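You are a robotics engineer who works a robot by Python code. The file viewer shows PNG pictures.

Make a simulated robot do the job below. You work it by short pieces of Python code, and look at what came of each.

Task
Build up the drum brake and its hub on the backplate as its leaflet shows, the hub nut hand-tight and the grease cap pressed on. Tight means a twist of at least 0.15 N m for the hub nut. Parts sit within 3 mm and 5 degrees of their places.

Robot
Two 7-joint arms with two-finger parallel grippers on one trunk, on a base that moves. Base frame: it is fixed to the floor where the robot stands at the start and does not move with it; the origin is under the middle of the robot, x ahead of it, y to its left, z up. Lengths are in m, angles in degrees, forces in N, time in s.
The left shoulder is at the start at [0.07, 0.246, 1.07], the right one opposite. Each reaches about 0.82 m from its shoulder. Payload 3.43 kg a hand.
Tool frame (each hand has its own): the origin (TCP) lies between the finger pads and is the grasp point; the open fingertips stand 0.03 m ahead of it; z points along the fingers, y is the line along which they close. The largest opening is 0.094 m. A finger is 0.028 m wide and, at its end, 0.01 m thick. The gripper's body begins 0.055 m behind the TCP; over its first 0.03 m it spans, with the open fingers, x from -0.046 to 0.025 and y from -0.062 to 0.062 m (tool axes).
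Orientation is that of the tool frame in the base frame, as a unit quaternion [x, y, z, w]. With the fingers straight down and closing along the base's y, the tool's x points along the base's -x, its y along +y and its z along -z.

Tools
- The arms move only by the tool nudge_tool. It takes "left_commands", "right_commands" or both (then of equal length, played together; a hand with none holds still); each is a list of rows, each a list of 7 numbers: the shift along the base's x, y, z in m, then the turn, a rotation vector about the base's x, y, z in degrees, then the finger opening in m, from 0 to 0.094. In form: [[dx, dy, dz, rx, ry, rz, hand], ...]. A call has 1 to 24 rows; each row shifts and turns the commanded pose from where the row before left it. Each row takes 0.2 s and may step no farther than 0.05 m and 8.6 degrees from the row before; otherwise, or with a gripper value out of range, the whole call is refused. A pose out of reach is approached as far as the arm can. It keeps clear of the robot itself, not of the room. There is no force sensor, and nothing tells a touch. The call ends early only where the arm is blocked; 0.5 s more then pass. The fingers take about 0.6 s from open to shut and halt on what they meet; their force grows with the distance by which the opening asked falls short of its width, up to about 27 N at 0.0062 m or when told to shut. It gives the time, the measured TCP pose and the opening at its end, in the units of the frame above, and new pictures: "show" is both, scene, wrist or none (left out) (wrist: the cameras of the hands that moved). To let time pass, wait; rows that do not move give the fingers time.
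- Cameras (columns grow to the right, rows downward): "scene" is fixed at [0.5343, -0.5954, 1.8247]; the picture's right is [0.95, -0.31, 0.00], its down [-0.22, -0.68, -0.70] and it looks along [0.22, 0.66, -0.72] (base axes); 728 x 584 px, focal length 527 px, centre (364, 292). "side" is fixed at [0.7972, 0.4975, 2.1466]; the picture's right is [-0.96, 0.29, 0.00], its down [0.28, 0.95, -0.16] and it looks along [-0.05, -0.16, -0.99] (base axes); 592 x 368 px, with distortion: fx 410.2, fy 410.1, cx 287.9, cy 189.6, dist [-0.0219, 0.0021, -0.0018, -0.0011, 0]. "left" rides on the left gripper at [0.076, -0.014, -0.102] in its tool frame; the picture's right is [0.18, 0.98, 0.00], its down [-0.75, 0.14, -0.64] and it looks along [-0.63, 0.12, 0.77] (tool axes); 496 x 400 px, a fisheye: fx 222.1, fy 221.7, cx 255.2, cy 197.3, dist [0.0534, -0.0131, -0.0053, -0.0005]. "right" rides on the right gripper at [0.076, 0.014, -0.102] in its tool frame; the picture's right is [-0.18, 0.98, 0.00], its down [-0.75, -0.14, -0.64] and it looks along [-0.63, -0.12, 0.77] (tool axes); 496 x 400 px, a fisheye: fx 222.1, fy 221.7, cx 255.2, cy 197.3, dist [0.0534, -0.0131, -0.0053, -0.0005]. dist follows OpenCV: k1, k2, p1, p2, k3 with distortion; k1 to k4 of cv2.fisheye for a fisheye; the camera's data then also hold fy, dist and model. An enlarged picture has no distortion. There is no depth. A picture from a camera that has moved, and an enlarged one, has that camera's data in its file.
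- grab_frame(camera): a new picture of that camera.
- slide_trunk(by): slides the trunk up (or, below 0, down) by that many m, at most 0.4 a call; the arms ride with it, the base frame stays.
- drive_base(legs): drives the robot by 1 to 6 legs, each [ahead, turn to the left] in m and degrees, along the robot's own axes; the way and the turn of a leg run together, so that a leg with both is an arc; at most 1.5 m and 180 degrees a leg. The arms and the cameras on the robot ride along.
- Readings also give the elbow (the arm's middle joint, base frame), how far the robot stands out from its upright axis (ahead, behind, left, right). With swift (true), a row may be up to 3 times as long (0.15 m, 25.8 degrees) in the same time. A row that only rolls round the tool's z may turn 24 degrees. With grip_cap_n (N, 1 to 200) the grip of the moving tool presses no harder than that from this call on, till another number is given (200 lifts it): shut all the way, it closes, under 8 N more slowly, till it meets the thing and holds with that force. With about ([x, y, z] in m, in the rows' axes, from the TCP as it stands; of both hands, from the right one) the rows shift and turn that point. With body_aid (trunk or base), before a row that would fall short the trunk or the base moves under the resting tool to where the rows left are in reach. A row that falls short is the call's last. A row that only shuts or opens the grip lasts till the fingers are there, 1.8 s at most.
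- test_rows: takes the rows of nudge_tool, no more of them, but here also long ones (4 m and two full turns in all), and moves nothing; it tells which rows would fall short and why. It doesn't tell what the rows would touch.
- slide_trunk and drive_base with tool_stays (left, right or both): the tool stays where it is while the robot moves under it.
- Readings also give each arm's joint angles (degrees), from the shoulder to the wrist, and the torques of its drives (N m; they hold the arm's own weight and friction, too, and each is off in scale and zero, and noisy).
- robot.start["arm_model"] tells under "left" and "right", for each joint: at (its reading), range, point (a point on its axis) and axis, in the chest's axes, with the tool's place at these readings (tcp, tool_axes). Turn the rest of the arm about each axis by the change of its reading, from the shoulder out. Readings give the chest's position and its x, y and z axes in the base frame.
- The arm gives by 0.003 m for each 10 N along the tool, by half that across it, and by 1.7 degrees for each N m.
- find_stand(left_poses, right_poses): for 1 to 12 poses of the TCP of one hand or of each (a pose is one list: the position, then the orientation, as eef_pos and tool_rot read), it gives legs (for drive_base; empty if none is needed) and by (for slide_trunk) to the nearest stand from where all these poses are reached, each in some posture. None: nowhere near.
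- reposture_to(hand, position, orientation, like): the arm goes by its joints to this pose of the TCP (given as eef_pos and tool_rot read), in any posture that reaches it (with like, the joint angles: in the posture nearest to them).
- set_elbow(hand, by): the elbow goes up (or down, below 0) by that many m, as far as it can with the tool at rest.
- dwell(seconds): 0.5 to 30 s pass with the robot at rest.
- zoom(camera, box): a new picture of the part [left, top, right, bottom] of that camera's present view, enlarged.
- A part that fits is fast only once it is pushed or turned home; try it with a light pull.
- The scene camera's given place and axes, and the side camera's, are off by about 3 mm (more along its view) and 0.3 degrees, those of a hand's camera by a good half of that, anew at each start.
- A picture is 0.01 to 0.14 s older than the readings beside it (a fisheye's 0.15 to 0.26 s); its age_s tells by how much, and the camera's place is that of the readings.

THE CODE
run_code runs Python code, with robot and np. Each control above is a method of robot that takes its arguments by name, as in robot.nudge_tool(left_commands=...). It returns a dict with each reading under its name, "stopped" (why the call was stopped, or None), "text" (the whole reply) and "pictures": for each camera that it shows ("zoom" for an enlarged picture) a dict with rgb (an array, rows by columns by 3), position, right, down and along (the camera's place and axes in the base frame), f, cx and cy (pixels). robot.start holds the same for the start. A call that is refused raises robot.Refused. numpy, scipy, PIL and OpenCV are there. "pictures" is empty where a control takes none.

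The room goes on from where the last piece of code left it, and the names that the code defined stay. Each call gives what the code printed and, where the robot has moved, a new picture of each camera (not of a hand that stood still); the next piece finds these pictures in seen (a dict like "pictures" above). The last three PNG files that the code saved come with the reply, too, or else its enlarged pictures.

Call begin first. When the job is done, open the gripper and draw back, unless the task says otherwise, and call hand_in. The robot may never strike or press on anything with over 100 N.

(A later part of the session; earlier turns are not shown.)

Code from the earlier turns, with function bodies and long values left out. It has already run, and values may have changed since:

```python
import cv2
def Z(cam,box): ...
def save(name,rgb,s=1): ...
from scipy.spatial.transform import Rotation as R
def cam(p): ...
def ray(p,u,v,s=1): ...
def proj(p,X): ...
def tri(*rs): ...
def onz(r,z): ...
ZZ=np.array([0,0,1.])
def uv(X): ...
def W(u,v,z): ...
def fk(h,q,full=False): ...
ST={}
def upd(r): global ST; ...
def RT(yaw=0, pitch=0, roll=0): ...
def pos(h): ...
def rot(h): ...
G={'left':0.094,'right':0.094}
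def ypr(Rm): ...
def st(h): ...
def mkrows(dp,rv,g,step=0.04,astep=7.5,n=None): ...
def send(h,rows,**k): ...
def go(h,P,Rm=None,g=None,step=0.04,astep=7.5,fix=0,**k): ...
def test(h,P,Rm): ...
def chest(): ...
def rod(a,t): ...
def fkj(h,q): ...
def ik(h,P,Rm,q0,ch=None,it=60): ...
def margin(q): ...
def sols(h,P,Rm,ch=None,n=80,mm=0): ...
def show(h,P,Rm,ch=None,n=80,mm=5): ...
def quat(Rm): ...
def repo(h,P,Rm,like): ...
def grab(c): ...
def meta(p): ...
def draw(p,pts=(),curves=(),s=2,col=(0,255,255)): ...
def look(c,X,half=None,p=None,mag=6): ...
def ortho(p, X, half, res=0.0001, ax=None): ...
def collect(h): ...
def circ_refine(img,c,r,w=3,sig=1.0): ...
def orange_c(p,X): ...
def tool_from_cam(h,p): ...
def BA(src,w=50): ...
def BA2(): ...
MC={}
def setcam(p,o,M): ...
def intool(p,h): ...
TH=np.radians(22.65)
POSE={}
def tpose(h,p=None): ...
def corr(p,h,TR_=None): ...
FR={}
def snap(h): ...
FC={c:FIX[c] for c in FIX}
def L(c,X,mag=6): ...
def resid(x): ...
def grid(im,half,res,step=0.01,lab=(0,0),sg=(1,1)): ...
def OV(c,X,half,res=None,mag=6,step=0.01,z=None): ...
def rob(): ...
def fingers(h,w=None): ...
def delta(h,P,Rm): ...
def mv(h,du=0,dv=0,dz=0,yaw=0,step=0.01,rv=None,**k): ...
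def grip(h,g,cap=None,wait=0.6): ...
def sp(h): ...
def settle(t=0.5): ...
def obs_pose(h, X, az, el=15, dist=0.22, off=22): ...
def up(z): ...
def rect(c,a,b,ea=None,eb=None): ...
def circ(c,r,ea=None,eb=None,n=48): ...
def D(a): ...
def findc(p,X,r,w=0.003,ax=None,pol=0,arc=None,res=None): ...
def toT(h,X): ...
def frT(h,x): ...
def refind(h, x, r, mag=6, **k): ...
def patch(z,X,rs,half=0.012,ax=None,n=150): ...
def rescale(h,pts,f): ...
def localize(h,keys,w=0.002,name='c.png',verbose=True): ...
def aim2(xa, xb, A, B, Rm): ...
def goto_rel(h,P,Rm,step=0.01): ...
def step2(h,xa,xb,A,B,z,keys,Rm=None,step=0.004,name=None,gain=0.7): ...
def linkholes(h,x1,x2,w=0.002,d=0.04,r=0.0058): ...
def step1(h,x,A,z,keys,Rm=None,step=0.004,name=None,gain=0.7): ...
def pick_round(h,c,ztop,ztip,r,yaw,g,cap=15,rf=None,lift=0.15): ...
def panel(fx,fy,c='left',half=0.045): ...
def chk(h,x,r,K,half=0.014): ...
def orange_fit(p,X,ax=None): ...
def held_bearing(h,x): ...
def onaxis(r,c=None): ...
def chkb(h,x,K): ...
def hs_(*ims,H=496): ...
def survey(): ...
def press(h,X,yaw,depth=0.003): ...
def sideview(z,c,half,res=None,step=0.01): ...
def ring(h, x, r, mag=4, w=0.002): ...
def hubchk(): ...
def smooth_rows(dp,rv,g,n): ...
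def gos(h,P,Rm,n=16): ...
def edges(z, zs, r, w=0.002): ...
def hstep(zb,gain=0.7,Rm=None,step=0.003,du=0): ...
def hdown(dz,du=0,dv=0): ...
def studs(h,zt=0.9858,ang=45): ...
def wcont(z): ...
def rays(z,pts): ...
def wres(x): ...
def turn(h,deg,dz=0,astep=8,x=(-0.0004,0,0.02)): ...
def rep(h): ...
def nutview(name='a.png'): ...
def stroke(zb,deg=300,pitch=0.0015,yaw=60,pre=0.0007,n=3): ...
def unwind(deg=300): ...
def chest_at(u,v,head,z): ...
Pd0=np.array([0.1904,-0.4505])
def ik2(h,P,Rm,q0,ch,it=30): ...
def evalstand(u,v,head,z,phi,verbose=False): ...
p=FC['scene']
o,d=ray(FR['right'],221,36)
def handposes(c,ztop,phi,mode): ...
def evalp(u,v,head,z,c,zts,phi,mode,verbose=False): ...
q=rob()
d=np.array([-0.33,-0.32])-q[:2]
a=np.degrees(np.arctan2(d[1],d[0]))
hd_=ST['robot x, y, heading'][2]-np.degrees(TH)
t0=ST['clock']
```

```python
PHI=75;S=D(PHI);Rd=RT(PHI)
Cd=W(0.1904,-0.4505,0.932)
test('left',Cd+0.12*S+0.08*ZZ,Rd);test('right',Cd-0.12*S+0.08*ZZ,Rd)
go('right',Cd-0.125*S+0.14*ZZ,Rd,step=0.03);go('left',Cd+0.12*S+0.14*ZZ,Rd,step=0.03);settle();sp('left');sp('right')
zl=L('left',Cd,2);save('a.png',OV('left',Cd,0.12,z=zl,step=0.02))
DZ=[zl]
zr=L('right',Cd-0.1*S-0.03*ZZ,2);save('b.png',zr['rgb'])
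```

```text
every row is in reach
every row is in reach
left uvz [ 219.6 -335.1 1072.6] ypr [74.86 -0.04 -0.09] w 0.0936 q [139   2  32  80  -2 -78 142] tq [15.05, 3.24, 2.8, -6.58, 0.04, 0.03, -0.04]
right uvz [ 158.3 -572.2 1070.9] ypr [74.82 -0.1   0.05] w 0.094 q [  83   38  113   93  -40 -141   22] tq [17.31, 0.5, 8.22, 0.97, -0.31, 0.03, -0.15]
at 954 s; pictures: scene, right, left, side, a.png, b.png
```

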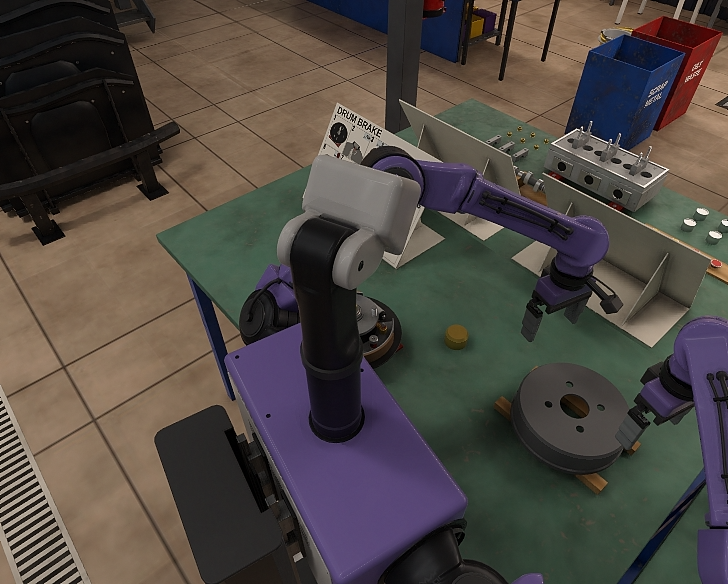

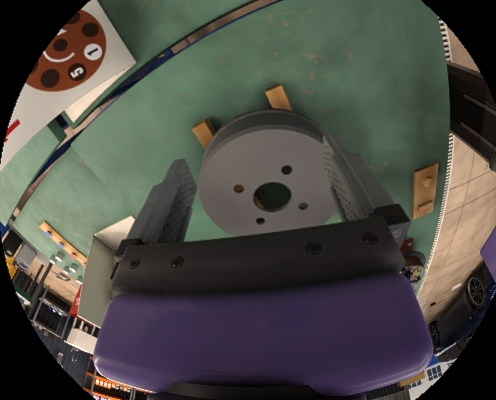

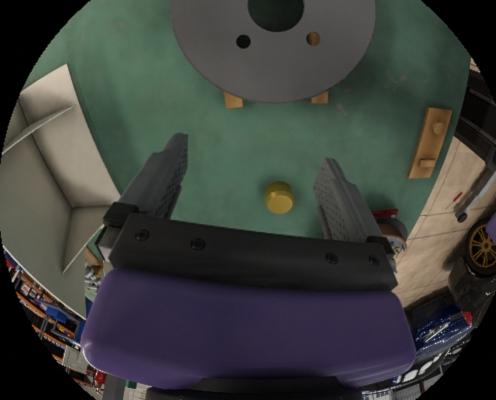

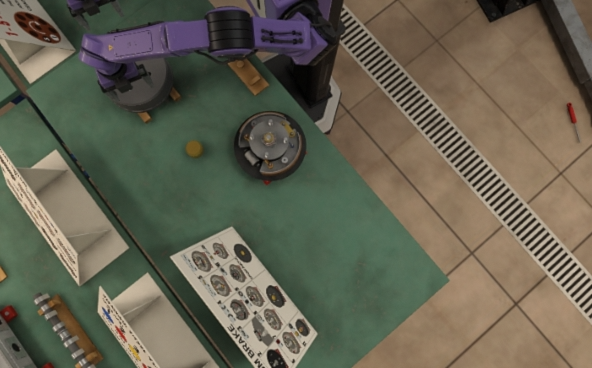

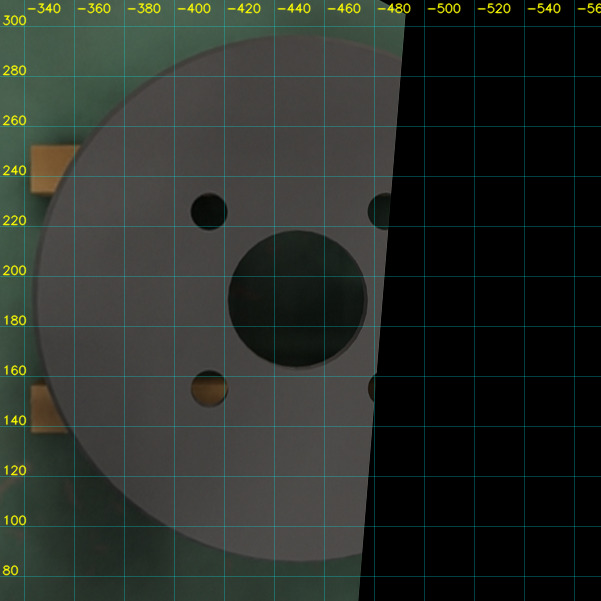

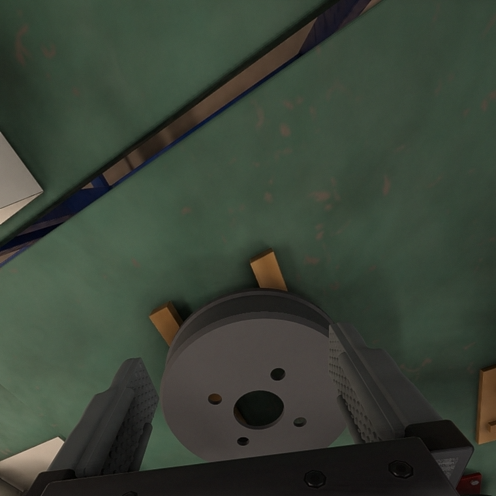

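```python
Cd=W(0.1905,-0.4495,0.932)
for h in('left','right'):
    snap(h);o=[]
    for k in range(4):
        X=Cd+0.05*D(45+90*k)
        if h=='left' and k>1: continue
        z=L(h,X,6)
        if z is None: continue
        Y=findc(z,X,0.0075,0.003);o.append(Y-0.05*D(45+90*k));print(h,k,(uv(Y)*1000).round(1))
    print(h,'centre',(uv(np.mean(o,0))*1000).round(1))
    if h=='right': Cr=np.mean(o,0)
    else: Cl=np.mean(o,0)
z=L('right',Cd-0.1*S-0.02*ZZ,5)
cur=[circ(Cr,0.105,n=200),circ(Cr-0.003*ZZ,0.108,n=200),circ(Cr-0.052*ZZ,0.108,n=200),circ(Cr-0.052*ZZ,0.111,n=200),circ(Cr-0.061*ZZ,0.111,n=200)]
a=draw(z,curves=cur,s=2);b=draw(z,s=2);a[:,:500]=b[:,:500]
save('a.png',np.clip(a.astype(float)*1.8,0,255).astype(np.uint8))
z=L('scene',Cd-0.02*ZZ,4);save('b.png',draw(z,curves=cur,s=1.5))
```

```text
left 0 [ 225.8 -413.9  932. ]
left 1 [ 154.8 -414.   932. ]
left centre [ 190.3 -449.3  932. ]
right 0 [ 225.5 -414.6  932. ]
right 1 [ 154.7 -414.6  932. ]
right 2 [ 154.8 -485.4  932. ]
right 3 [ 225.5 -485.4  932. ]
right centre [ 190.1 -450.   932. ]
at 954 s; pictures: a.png, b.png
```

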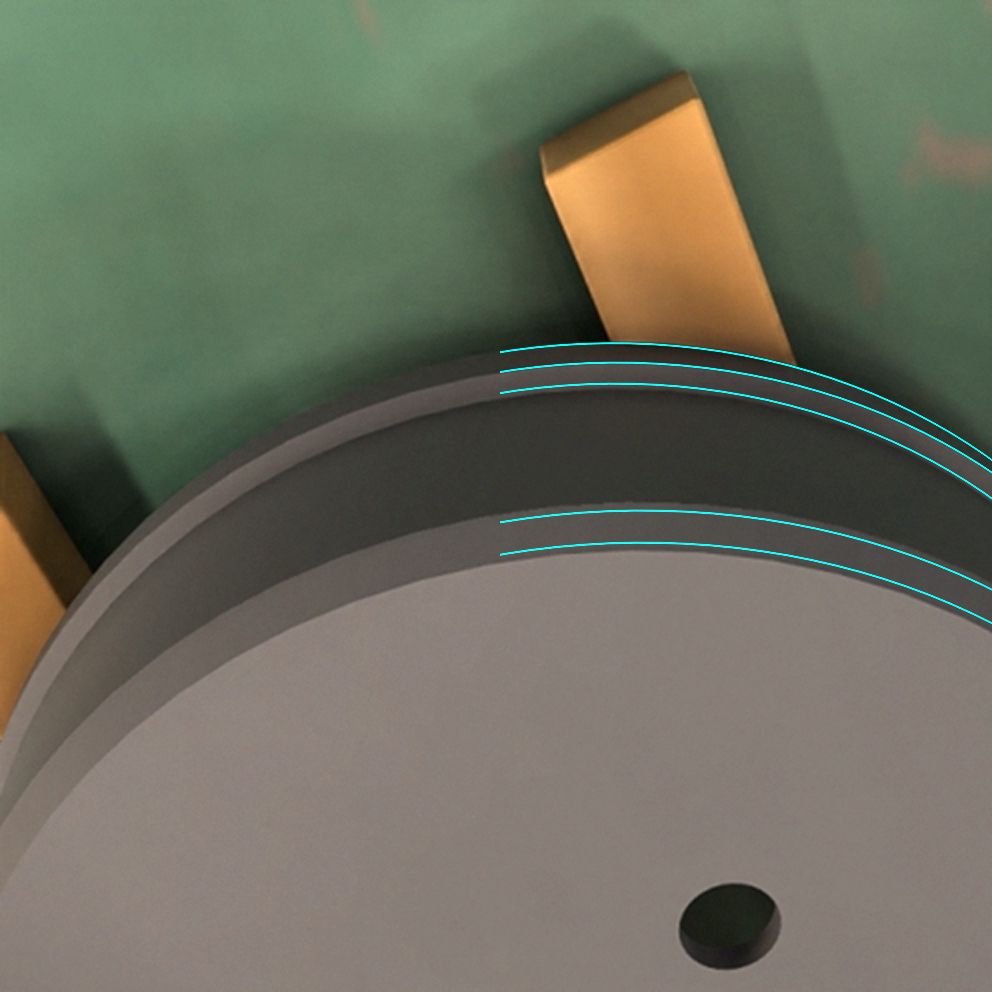

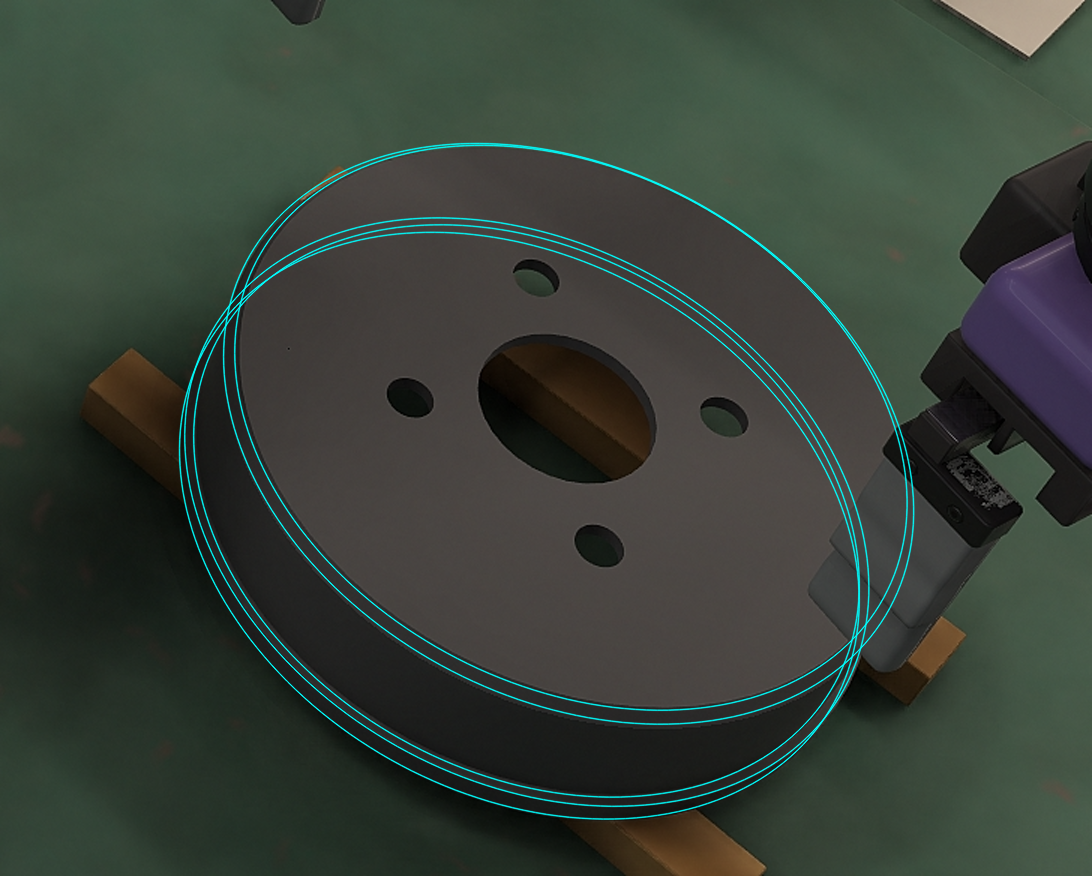

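```python
Cd=W(0.1902,-0.4498,0.932)
def send2(rl,rr,**k):
    for i in range(0,len(rl),24):
        r=upd(robot.nudge_tool(left_commands=rl[i:i+24],right_commands=rr[i:i+24],**k))
        if r.get('stopped'): print(r['text'][:500]);return False
    return True
def go2(Pl,Pr,Rl,Rr,n):
    a,b=delta('left',Pl,Rl),delta('right',Pr,Rr)
    ok=send2(smooth_rows(*a,G['left'],n),smooth_rows(*b,G['right'],n));settle();return ok
def mv2(d=(0,0,0),sq=0,n=4,s=None):
    s=S if s is None else s;d=np.array(d,float)
    ok=send2(smooth_rows(d-sq*s,np.zeros(3),G['left'],n),smooth_rows(d+sq*s,np.zeros(3),G['right'],n));settle();return ok
def tq_avg(n=3):
    a={'left':[],'right':[]}
    for i in range(n):
        if i: settle()
        for h in a: a[h].append(ST[h+'_joint torques'])
    return {h:np.mean(a[h],0) for h in a}
def force(h,tq,tq0):
    c,Cm=chest();T,Ro,pts,J=fkj(h,np.array(ST[h+'_joint angles']))
    wt=1/np.array([.4,.4,.3,.3,.08,.08,.05])
    A=np.vstack([J.T*wt[:,None],np.diag([0,0,0,1,1,1.])[3:]/0.4]);w=np.linalg.lstsq(A,np.r_[(tq-tq0)*wt,0,0,0],rcond=None)[0]
    F=Cm@w[:3];return np.array([F@S,F@np.cross(ZZ,S),F[2]])
def rep2(tq0=None):
    tq=tq_avg(2)
    for h in('left','right'):
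        snap(h);T,Rt=POSE[h]
        print(h,(uv(T)*1000).round(1),ypr(Rt).round(1),'w',ST[h+'_grip_width'],'F(s,t,z)',None if tq0 is None else force(h,tq[h],tq0[h]).round(1),tq[h].round(1))
    print('   span',round((POSE['left'][0]-POSE['right'][0])@S*1000,1),'mid',(uv((POSE['left'][0]+POSE['right'][0])/2)*1000).round(1))
    return tq
G['left']=G['right']=0.094
go2(Cd+0.118*S+0.05*ZZ,Cd-0.118*S+0.05*ZZ,Rd,Rd,8);rep2()
go2(Cd+0.1175*S-0.0135*ZZ,Cd-0.1175*S-0.0135*ZZ,Rd,Rd,10)
go2(Cd+0.116*S-0.0135*ZZ,Cd-0.116*S-0.0135*ZZ,Rd,Rd,2);TQ0=rep2()
print(ST['left_joint angles'],ST['right_joint angles'])
```

```text
left [ 221.  -335.9  982.9] [75.2  0.  -0. ] w 0.0936 F(s,t,z) None [16.   2.5  2.5 -6.1  0.1  0.  -0.1]
right [ 159.3 -562.1  983.6] [74.9 -0.   0.1] w 0.094 F(s,t,z) None [17.2  1.2  8.2  2.6 -0.3 -0.  -0.1]
   span 234.5 mid [ 190.2 -449.   983.3]
left [ 220.7 -338.2  918.5] [74.8 -0.1  0.1] w 0.0936 F(s,t,z) None [16.3  2.3  2.5 -5.6  0.1  0.  -0.1]
right [ 159.8 -560.6  919.2] [74.8 -0.3 -0.3] w 0.094 F(s,t,z) None [16.9  1.7  7.9  3.  -0.3 -0.  -0.2]
   span 230.6 mid [ 190.2 -449.4  918.8]
[124.1, -2.7, 26.5, 81.1, -12.0, -57.2, 136.6] [61.6, 36.2, 116.8, 94.0, -69.3, -124.4, 8.9]
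at 962 s; pictures: scene, right, left, side
```

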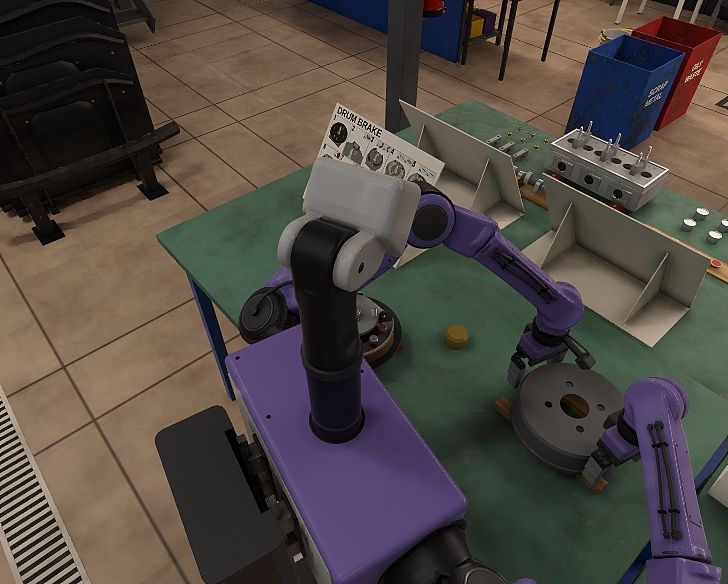

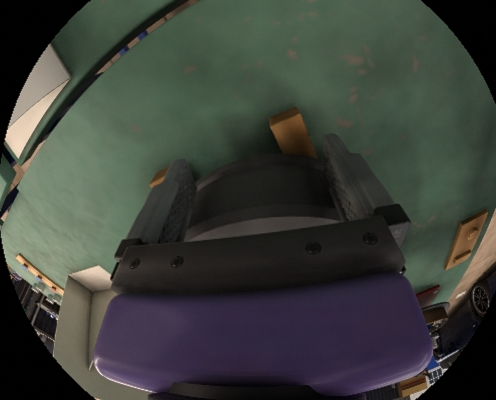

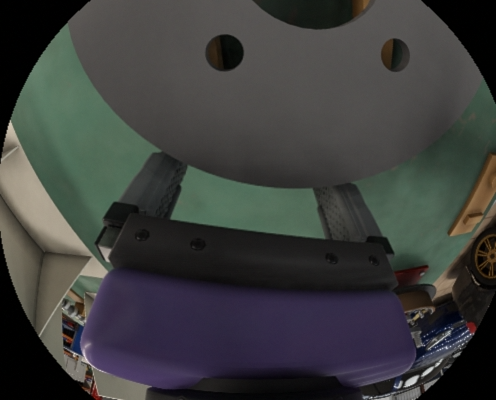

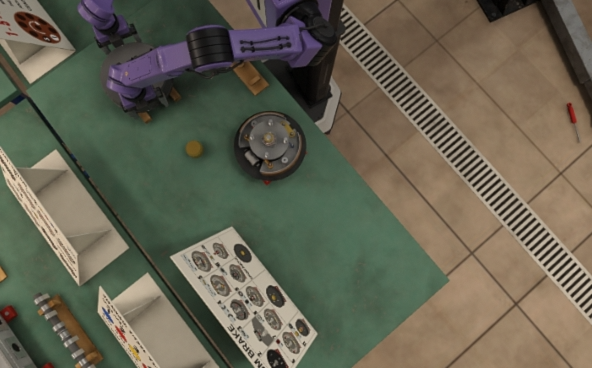

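```python
def carry_rows(Tl,Tr,C,dC,ang,n):
    # rigid motion of both tools: centre C shifted by dC, turned by ang about z
    s=(1-np.cos(np.linspace(0,np.pi,n+1)))/2;out=[]
    for T,h in((Tl,'left'),(Tr,'right')):
        P=np.array([C+k*np.array(dC)+R.from_euler('z',ang*k,degrees=True).apply(T-C) for k in s])
        out.append([[*map(float,P[i+1]-P[i]),0,0,float(ang*(s[i+1]-s[i])),G[h]] for i in range(n)])
    return out
Tl,Tr=POSE['left'][0],POSE['right'][0]
a=carry_rows(Tl,Tr,Cd,0.14*ZZ,0,4);b=carry_rows(Tl,Tr,Cd,W(0.122,-0.271,0.932)-Cd,-38,10);c=carry_rows(Tl,Tr,Cd,-0.11*ZZ,0,4)
r=robot.test_rows(left_commands=a[0]+b[0]+c[0],right_commands=a[1]+b[1]+c[1]);print(r['text'])
```

```text
every row is in reach
at 962 s; pictures: scene, side
```

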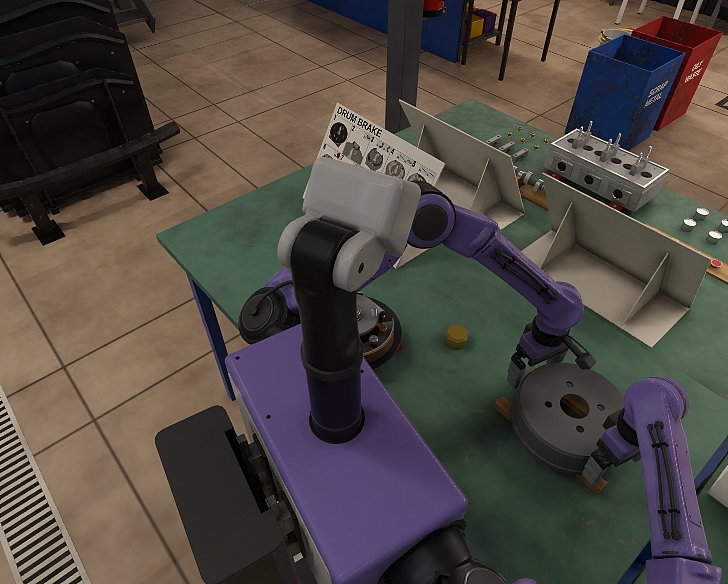

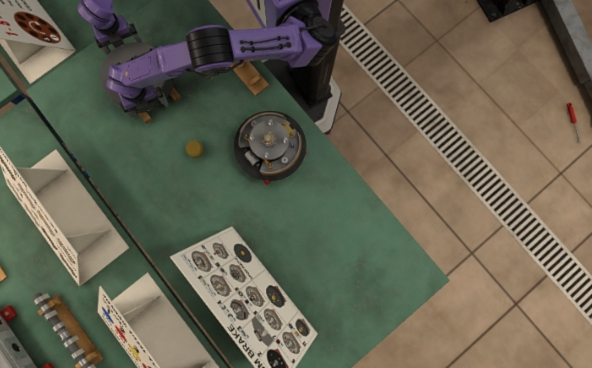

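```python
def holes(zt=None,x=None):
    # the two near stud holes and drum centre in the left tool frame, scale from their known spacing
    h='left';T,Rt=POSE[h];out=[]
    for xx in x:
        y,z=refind(h,xx,0.0075,mag=3,w=0.003);out.append(y)
    o=MC[h][0];f=0.05*np.sqrt(2)/np.linalg.norm(out[0]-out[1]);out=[o+(y-o)*f for y in out]
    m=(out[0]+out[1])/2;d=out[1]-out[0];d/=np.linalg.norm(d);nn=np.cross([0,0,1.],d);nn*=np.sign(nn[0])
    return out,m+nn*0.05/np.sqrt(2),np.degrees(np.arctan2(d[1],d[0]))
snap('left');HX=[toT('left',Cd+0.05*D(45)),toT('left',Cd+0.05*D(135))]
HX,xc,an=holes(x=HX);print(np.array(HX)*1000,xc*1000,an)
for sq in(0.003,0.0015,0.0015):
    mv2(sq=sq,n=4);rep2(TQ0);HX,xc,an=holes(x=HX);print('   drum in left',(xc*1000).round(2),round(an,2),'world',(uv(frT('left',xc))*1000).round(1))
```

```text
[[ 71.4472 -25.3783 -13.3727]
 [ 90.0624  42.838  -13.2363]] [114.8629  -0.5778 -13.3045] 74.736452176913
left [ 220.1 -341.4  918.5] [74.8 -0.1 -0. ] w 0.0936 F(s,t,z) [ 0.3 -0.   0. ] [16.1  2.7  2.6 -5.6  0.1  0.  -0.1]
right [ 160.3 -558.7  918.6] [74.8 -0.4 -0.3] w 0.094 F(s,t,z) [0.3 1.6 0.3] [16.5  1.3  8.2  3.6 -0.3 -0.  -0.2]
   span 225.4 mid [ 190.2 -450.   918.6]
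   drum in left [111.76  -0.8  -13.2 ] 74.72 world [ 191.5 -449.4  931.8]
left [ 219.9 -341.6  918.9] [75.2  0.   0. ] w 0.0937 F(s,t,z) [-2.3  0.6 -0.2] [16.   1.5  3.6 -5.3  0.4  0.3 -0.1]
right [ 160.6 -557.4  918.3] [74.9 -0.3 -0.3] w 0.094 F(s,t,z) [2.  1.5 0.1] [16.6  0.6  7.9  3.7 -0.2  0.2 -0.1]
   span 223.8 mid [ 190.3 -449.5  918.6]
   drum in left [111.32  -0.37 -13.29] 75.02 world [ 191.8 -449.3  932. ]
left [ 219.8 -341.6  918.9] [75.3  0.1  0. ] w 0.0941 F(s,t,z) [-7.8  1.3 -0.4] [15.9  0.1  6.5 -5.1  1.3  1.1 -0.1]
right [ 160.7 -557.4  918.4] [74.9 -0.3 -0.4] w 0.094 F(s,t,z) [ 8.2 -1.2 -0.7] [17.2 -2.1  8.   4.4  0.2  1.2 -0. ]
   span 223.8 mid [ 190.2 -449.5  918.6]
   drum in left [111.26  -0.38 -13.41] 75.06 world [ 191.8 -449.3  932.1]
at 969 s; pictures: scene, right, left, side, 2704_zoom.png, 2710_zoom.png, 2711_zoom.png
```

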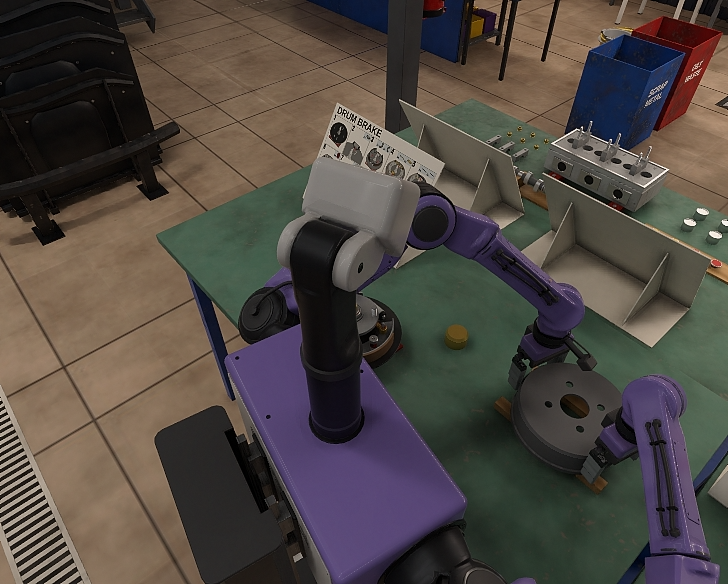

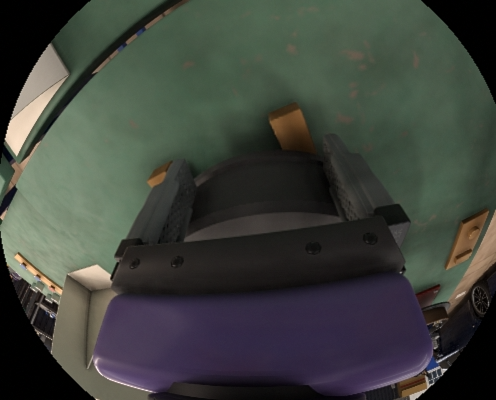

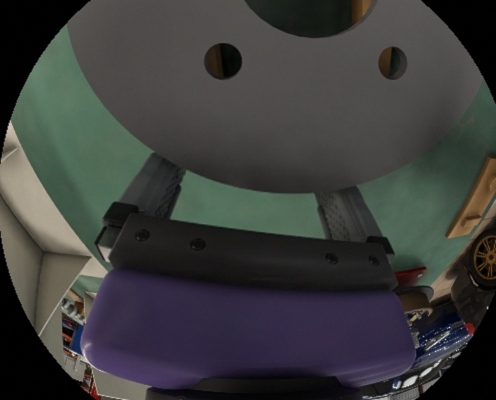

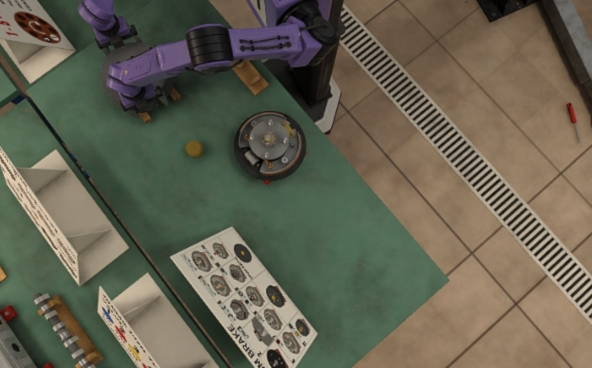

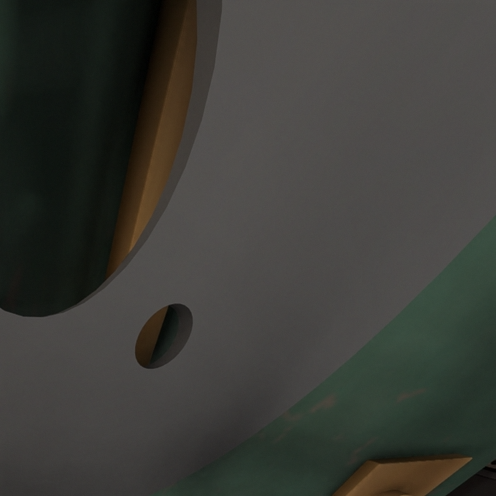

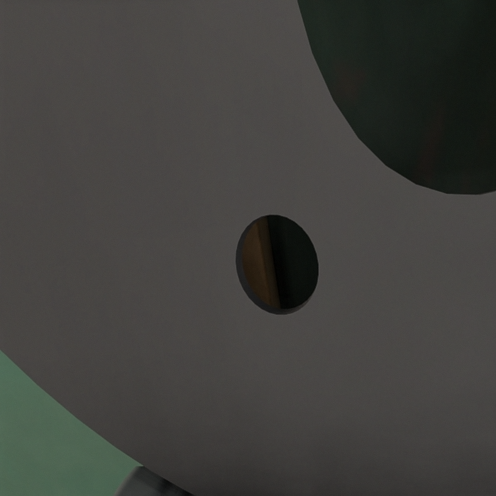

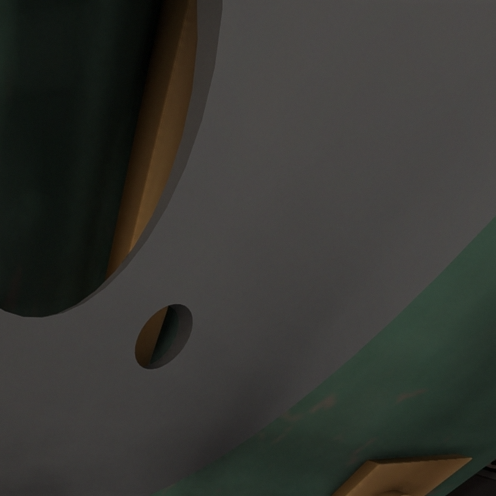

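```python
def dchk():
    global HX,xc,an
    HX,xc,an=holes(x=HX);print('   drum in left',(xc*1000).round(2),round(an,2),'dz holes',((HX[0]-HX[1])[2]*1000).round(2),'world',(uv(frT('left',xc))*1000).round(1))
for sq in(0.002,0.002):
    mv2(sq=sq,n=4);rep2(TQ0);dchk()
save('a.png',cv2.resize(np.clip(FR['right']['rgb']*1.6,0,255).astype(np.uint8),None,fx=2,fy=2))
```

```text
left [ 220.  -342.4  919.1] [75.1  0.2 -0. ] w 0.0941 F(s,t,z) [-13.6   1.1  -0.3] [15.7 -1.6  9.1 -5.2  2.1  1.7 -0.1]
right [ 160.2 -557.7  918.5] [74.9 -0.5 -0.4] w 0.094 F(s,t,z) [14.  -3.9  1.3] [18.8 -5.   9.3  5.4  0.3  2.  -0. ]
   span 223.5 mid [ 190.1 -450.   918.8]
   drum in left [111.23  -0.39 -13.52] 75.06 dz holes -0.14 world [ 191.7 -450.   932.3]
left [ 219.9 -342.4  919.1] [75.1  0.2 -0. ] w 0.0941 F(s,t,z) [-15.6   3.2   0.3] [15.5 -2.5 10.3 -4.5  2.6  1.8 -0.1]
right [ 160.2 -557.7  918.4] [74.9 -0.4 -0.4] w 0.094 F(s,t,z) [17.1 -6.  -1.3] [18.1 -6.2  9.   5.5  0.2  2.4 -0. ]
   span 223.5 mid [ 190.1 -450.   918.8]
   drum in left [111.21  -0.39 -13.59] 75.07 dz holes -0.14 world [ 191.7 -450.   932.3]
at 973 s; pictures: scene, side, a.png
```

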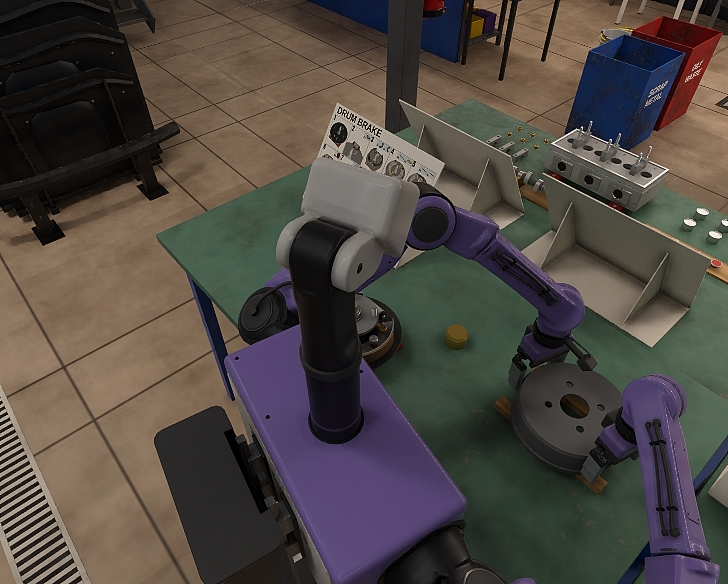

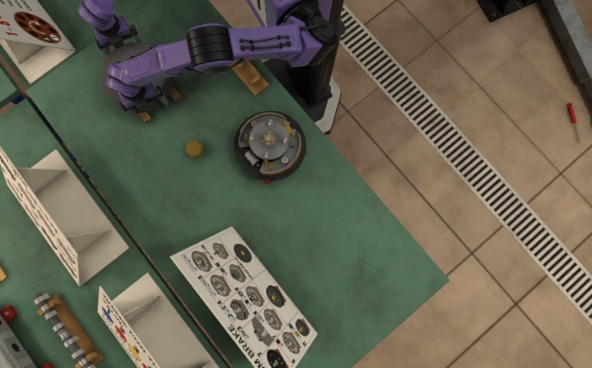

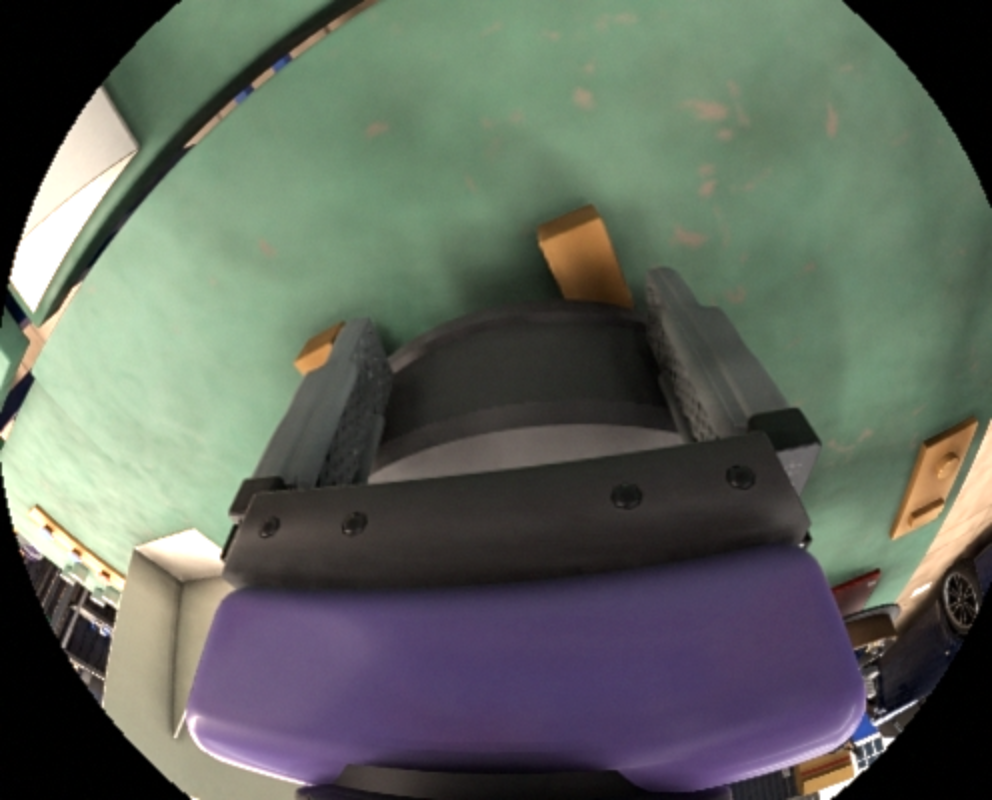

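```python
for sq in(0.002,0.002):
    mv2(sq=sq,n=4);rep2(TQ0);dchk()
print(ST['text'][:300]);save('a.png',FR['left']['rgb'])
```

```text
left [ 220.  -341.6  919. ] [75.1  0.3  0. ] w 0.0941 F(s,t,z) [-22.    1.5  -0.5] [15.4 -4.1 13.1 -5.   3.3  2.7 -0.1]
right [ 160.2 -557.7  918.5] [74.9 -0.5 -0.4] w 0.094 F(s,t,z) [23.8 -4.4 -1.7] [17.8 -9.8  8.7  7.2  1.2  3.6  0. ]
   span 224.2 mid [ 190.1 -449.7  918.8]
   drum in left [111.19  -0.4  -13.68] 75.05 dz holes -0.14 world [ 191.8 -449.3  932.1]
left [ 220.  -341.6  919.1] [75.1  0.5 -0. ] w 0.0941 F(s,t,z) [-28.2   1.1  -0.8] [15.2 -5.9 15.9 -5.1  4.1  3.5 -0. ]
right [ 160.2 -557.6  918.5] [74.9 -0.5 -0.4] w 0.094 F(s,t,z) [30.8 -5.8 -1.7] [ 18.3 -13.2   8.8   8.4   1.6   4.5   0. ]
   span 224.1 mid [ 190.1 -449.6  918.8]
   drum in left [111.16  -0.4  -13.79] 75.05 dz holes -0.14 world [ 191.8 -449.3  932. ]
clock: 976.5
left_eef_pos: [1.0805, -0.0863, 0.9188]
left_tool_rot: [0.754, -0.657, -0.002, -0.003]
left_grip_width: 0.0941
left_joint angles: [124.0, -3.6, 26.3, 80.5, -11.5, -57.5, 137.2]
left_joint torques: [14.94, -6.16, 15.88, -5.11, 4.11, 3.52, -0.05]
left_elbow: [0.8288, 0.0091, 1.3112]
right
at 976 s; pictures: scene, side, a.png
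```

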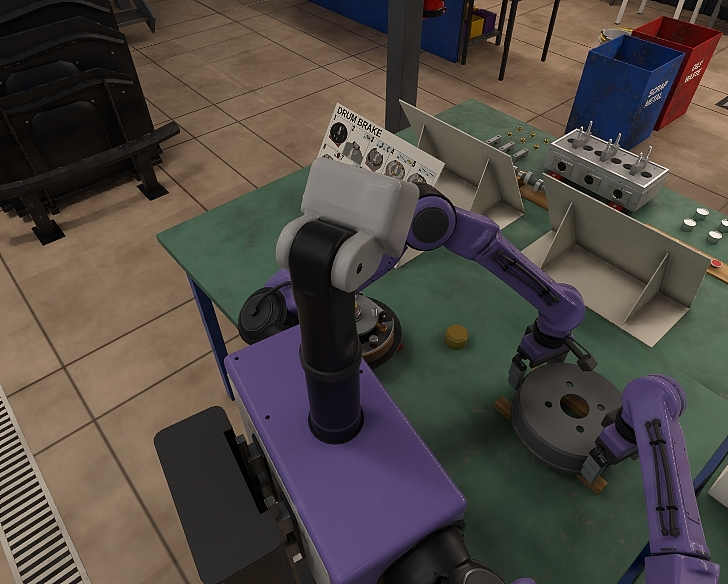

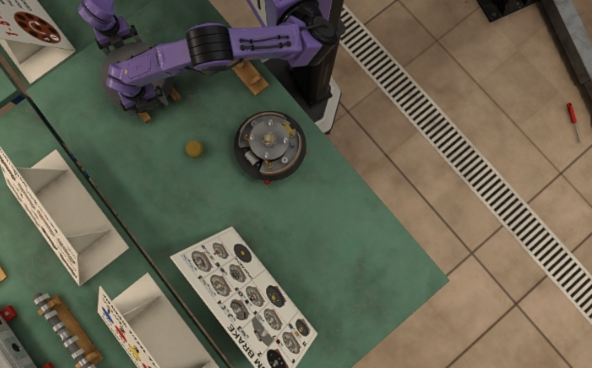

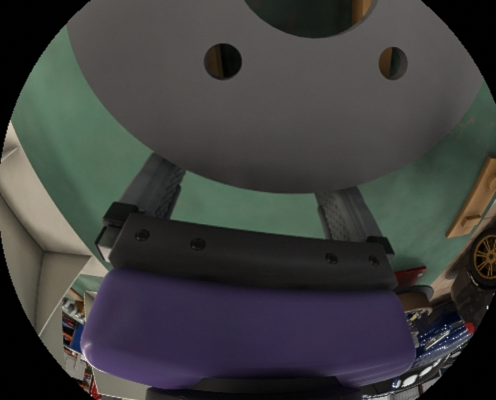

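```python
for dz in(0.003,0.003,0.003):
    mv2(dz*ZZ,n=4);rep2(TQ0);dchk()
    if xc[2]>-0.011: print('slip');break
save('a.png',L('scene',Cd-0.03*ZZ,4)['rgb'])
```

```text
left [ 219.8 -342.1  919.3] [75.4  0.6  0.1] w 0.0941 F(s,t,z) [-29.4  -1.4   3.8] [18.  -5.4 17.  -7.3  4.1  4.  -0.2]
right [ 161.5 -557.9  918.7] [75.1 -0.8 -0.4] w 0.094 F(s,t,z) [30.4 -4.7  5.7] [ 21.3 -13.3  11.3   9.3   1.8   4.6   0.2]
   span 223.6 mid [ 190.6 -450.   919. ]
   drum in left [111.12  -0.43 -13.92] 75.04 dz holes -0.14 world [ 192.1 -449.9  932.1]
left [ 219.2 -341.5  919.7] [75.3  0.6  0.1] w 0.0941 F(s,t,z) [-26.   -0.7   7.1] [19.2 -3.8 16.  -7.8  3.8  3.5 -0.2]
right [ 161.9 -557.4  918.5] [75.1 -0.9 -0.3] w 0.0941 F(s,t,z) [28.2 -2.2  9.2] [ 22.2 -12.7  12.    9.7   2.    4.3   0.2]
   span 223.3 mid [ 190.6 -449.4  919.1]
   drum in left [111.13  -0.39 -13.87] 75.05 dz holes -0.14 world [ 191.3 -449.3  932.4]
left [ 220.6 -342.1  919.9] [75.5  0.7  0.5] w 0.0941 F(s,t,z) [-26.8   0.1  11.5] [21.1 -4.1 16.8 -8.5  3.9  3.3 -0.3]
right [ 163.8 -559.1  918.3] [75.4 -1.2 -0.5] w 0.094 F(s,t,z) [28.9 -1.5 14.6] [ 24.5 -13.2  13.8  10.4   2.2   4.6   0.3]
   span 224.3 mid [ 192.2 -450.6  919.1]
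   drum in left [111.08  -0.41 -13.36] 75.03 dz holes -0.14 world [ 193.3 -449.9  931.8]
at 983 s; pictures: scene, right, side, a.png
```

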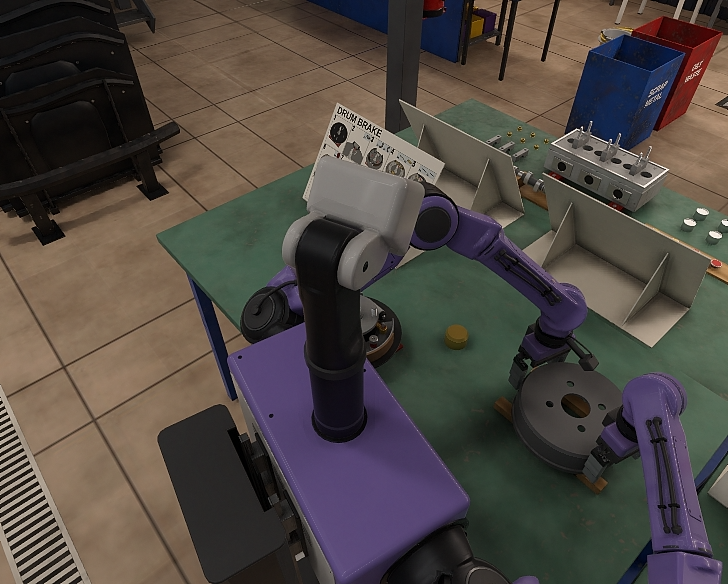

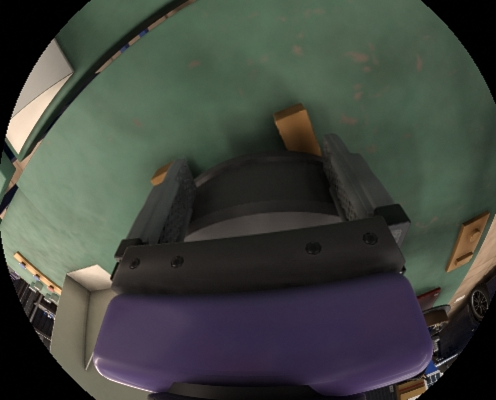

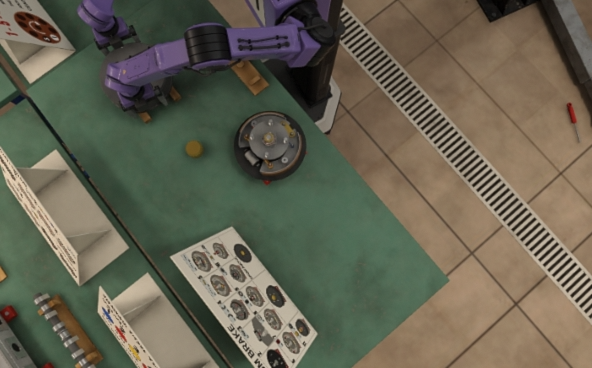

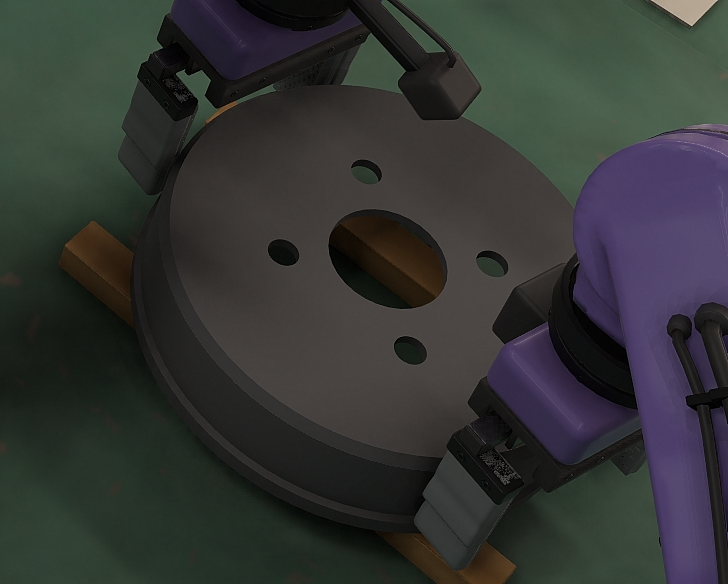

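```python
mv2(sq=0.002,n=3);rep2(TQ0);dchk()
for dz in(0.003,0.003):
    mv2(dz*ZZ,n=4);rep2(TQ0);dchk()
    if xc[2]>-0.011: print('slip');break
settle(3);snap('left');dchk()
save('a.png',L('scene',Cd-0.03*ZZ,4)['rgb'])
```

```text
left [ 221.  -342.2  919.9] [75.4  0.9  0.6] w 0.0941 F(s,t,z) [-32.1   0.6  11.5] [21.2 -5.3 19.5 -8.5  4.7  4.2 -0.3]
right [ 163.8 -559.   918.3] [75.2 -1.2 -0.5] w 0.094 F(s,t,z) [32.7 -1.3 14.9] [ 24.9 -15.2  13.8  11.4   2.7   5.3   0.3]
   span 224.3 mid [ 192.4 -450.6  919.1]
   drum in left [111.08  -0.4  -13.39] 75.04 dz holes -0.14 world [ 193.4 -450.   931.6]
left [ 221.2 -342.6  921.5] [75.5  1.   0.8] w 0.0941 F(s,t,z) [-30.9   1.1  14.7] [22.5 -5.  19.2 -9.   4.6  3.9 -0.3]
right [ 164.4 -558.9  920.3] [75.3 -1.2 -0.4] w 0.094 F(s,t,z) [32.4 -1.1 17.4] [ 26.1 -15.   14.7  11.6   2.7   5.3   0.3]
   span 223.6 mid [ 192.8 -450.7  920.9]
   drum in left [111.08  -0.35 -13.46] 75.06 dz holes -0.14 world [ 193.8 -450.5  933. ]
left [ 221.6 -342.2  923.6] [75.6  1.   0.9] w 0.0941 F(s,t,z) [-31.1   2.2  15. ] [22.5 -4.9 19.5 -8.7  4.7  3.9 -0.4]
right [ 165.6 -558.8  922.2] [75.4 -1.4 -0.3] w 0.094 F(s,t,z) [33.4 -1.4 17.6] [ 26.2 -15.4  14.9  11.7   2.6   5.4   0.4]
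   span 223.7 mid [ 193.6 -450.5  922.9]
   drum in left [111.1   -0.38 -13.08] 75.05 dz holes -0.14 world [ 194.6 -450.2  934.6]
   drum in left [111.11  -0.39 -13.1 ] 75.07 dz holes -0.14 world [ 194.6 -450.2  934.6]
at 992 s; pictures: scene, right, left, side, a.png
```

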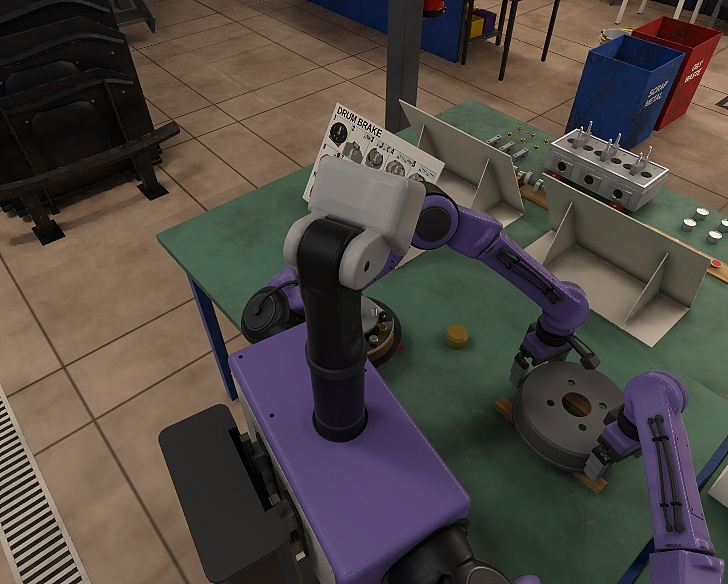

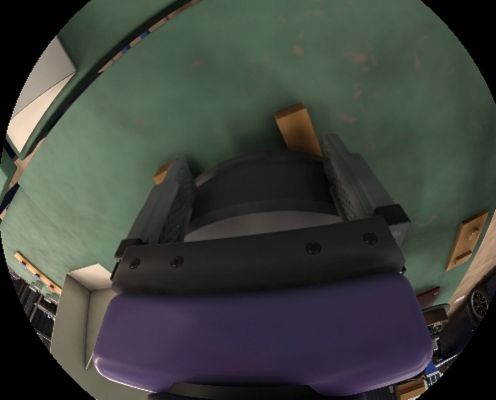

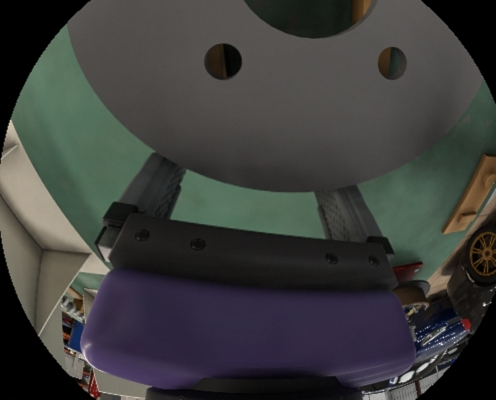

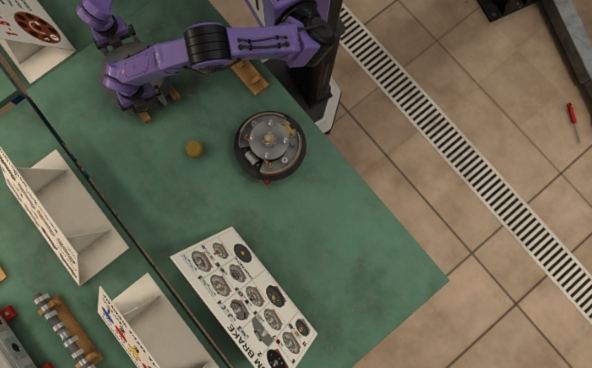

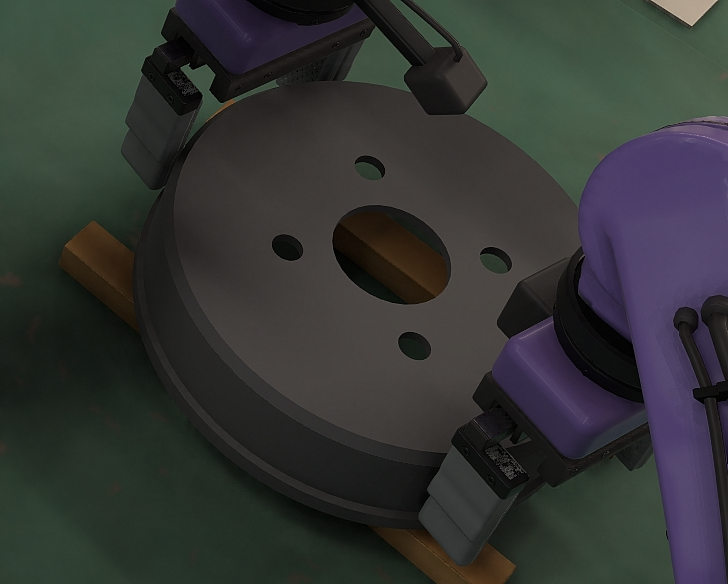

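```python
tot=0
for sq in(-0.002,-0.0015):
    mv2(sq=sq,n=4);tot+=sq;settle(1);rep2(TQ0);dchk()
    if xc[2]>-0.0122: print('slip');break
mv2(sq=-tot+0.0015,n=5);rep2(TQ0);dchk()
save('a.png',FR['left']['rgb'])
```

```text
left [ 220.9 -342.9  925.5] [75.5  1.1  0.7] w 0.0941 F(s,t,z) [-25.5   1.   12.6] [21.7 -3.3 16.6 -8.6  3.9  3.4 -0.4]
right [ 164.  -557.9  923.3] [75.2 -1.4 -0.3] w 0.094 F(s,t,z) [27.1 -2.  14.9] [ 24.6 -12.3  13.9   9.8   2.3   4.4   0.2]
   span 222.4 mid [ 192.5 -450.4  924.4]
   drum in left [110.57  -0.42  -8.78] 75.22 dz holes -0.14 world [ 193.8 -450.3  932.1]
slip
left [ 221.7 -343.1  925.5] [75.6  1.4  0.7] w 0.0941 F(s,t,z) [-34.7   0.8  13.3] [21.7 -5.9 21.  -8.9  5.2  4.4 -0.4]
right [ 165.3 -558.   923.6] [75.2 -1.6 -0.4] w 0.094 F(s,t,z) [37.6 -1.9 15.2] [ 25.5 -17.5  14.   12.5   3.1   6.1   0.3]
   span 222.2 mid [ 193.5 -450.6  924.5]
   drum in left [111.    -0.45  -8.45] 75.2 dz holes -0.14 world [ 194.6 -451.   931.2]
at 997 s; pictures: scene, side, a.png
```

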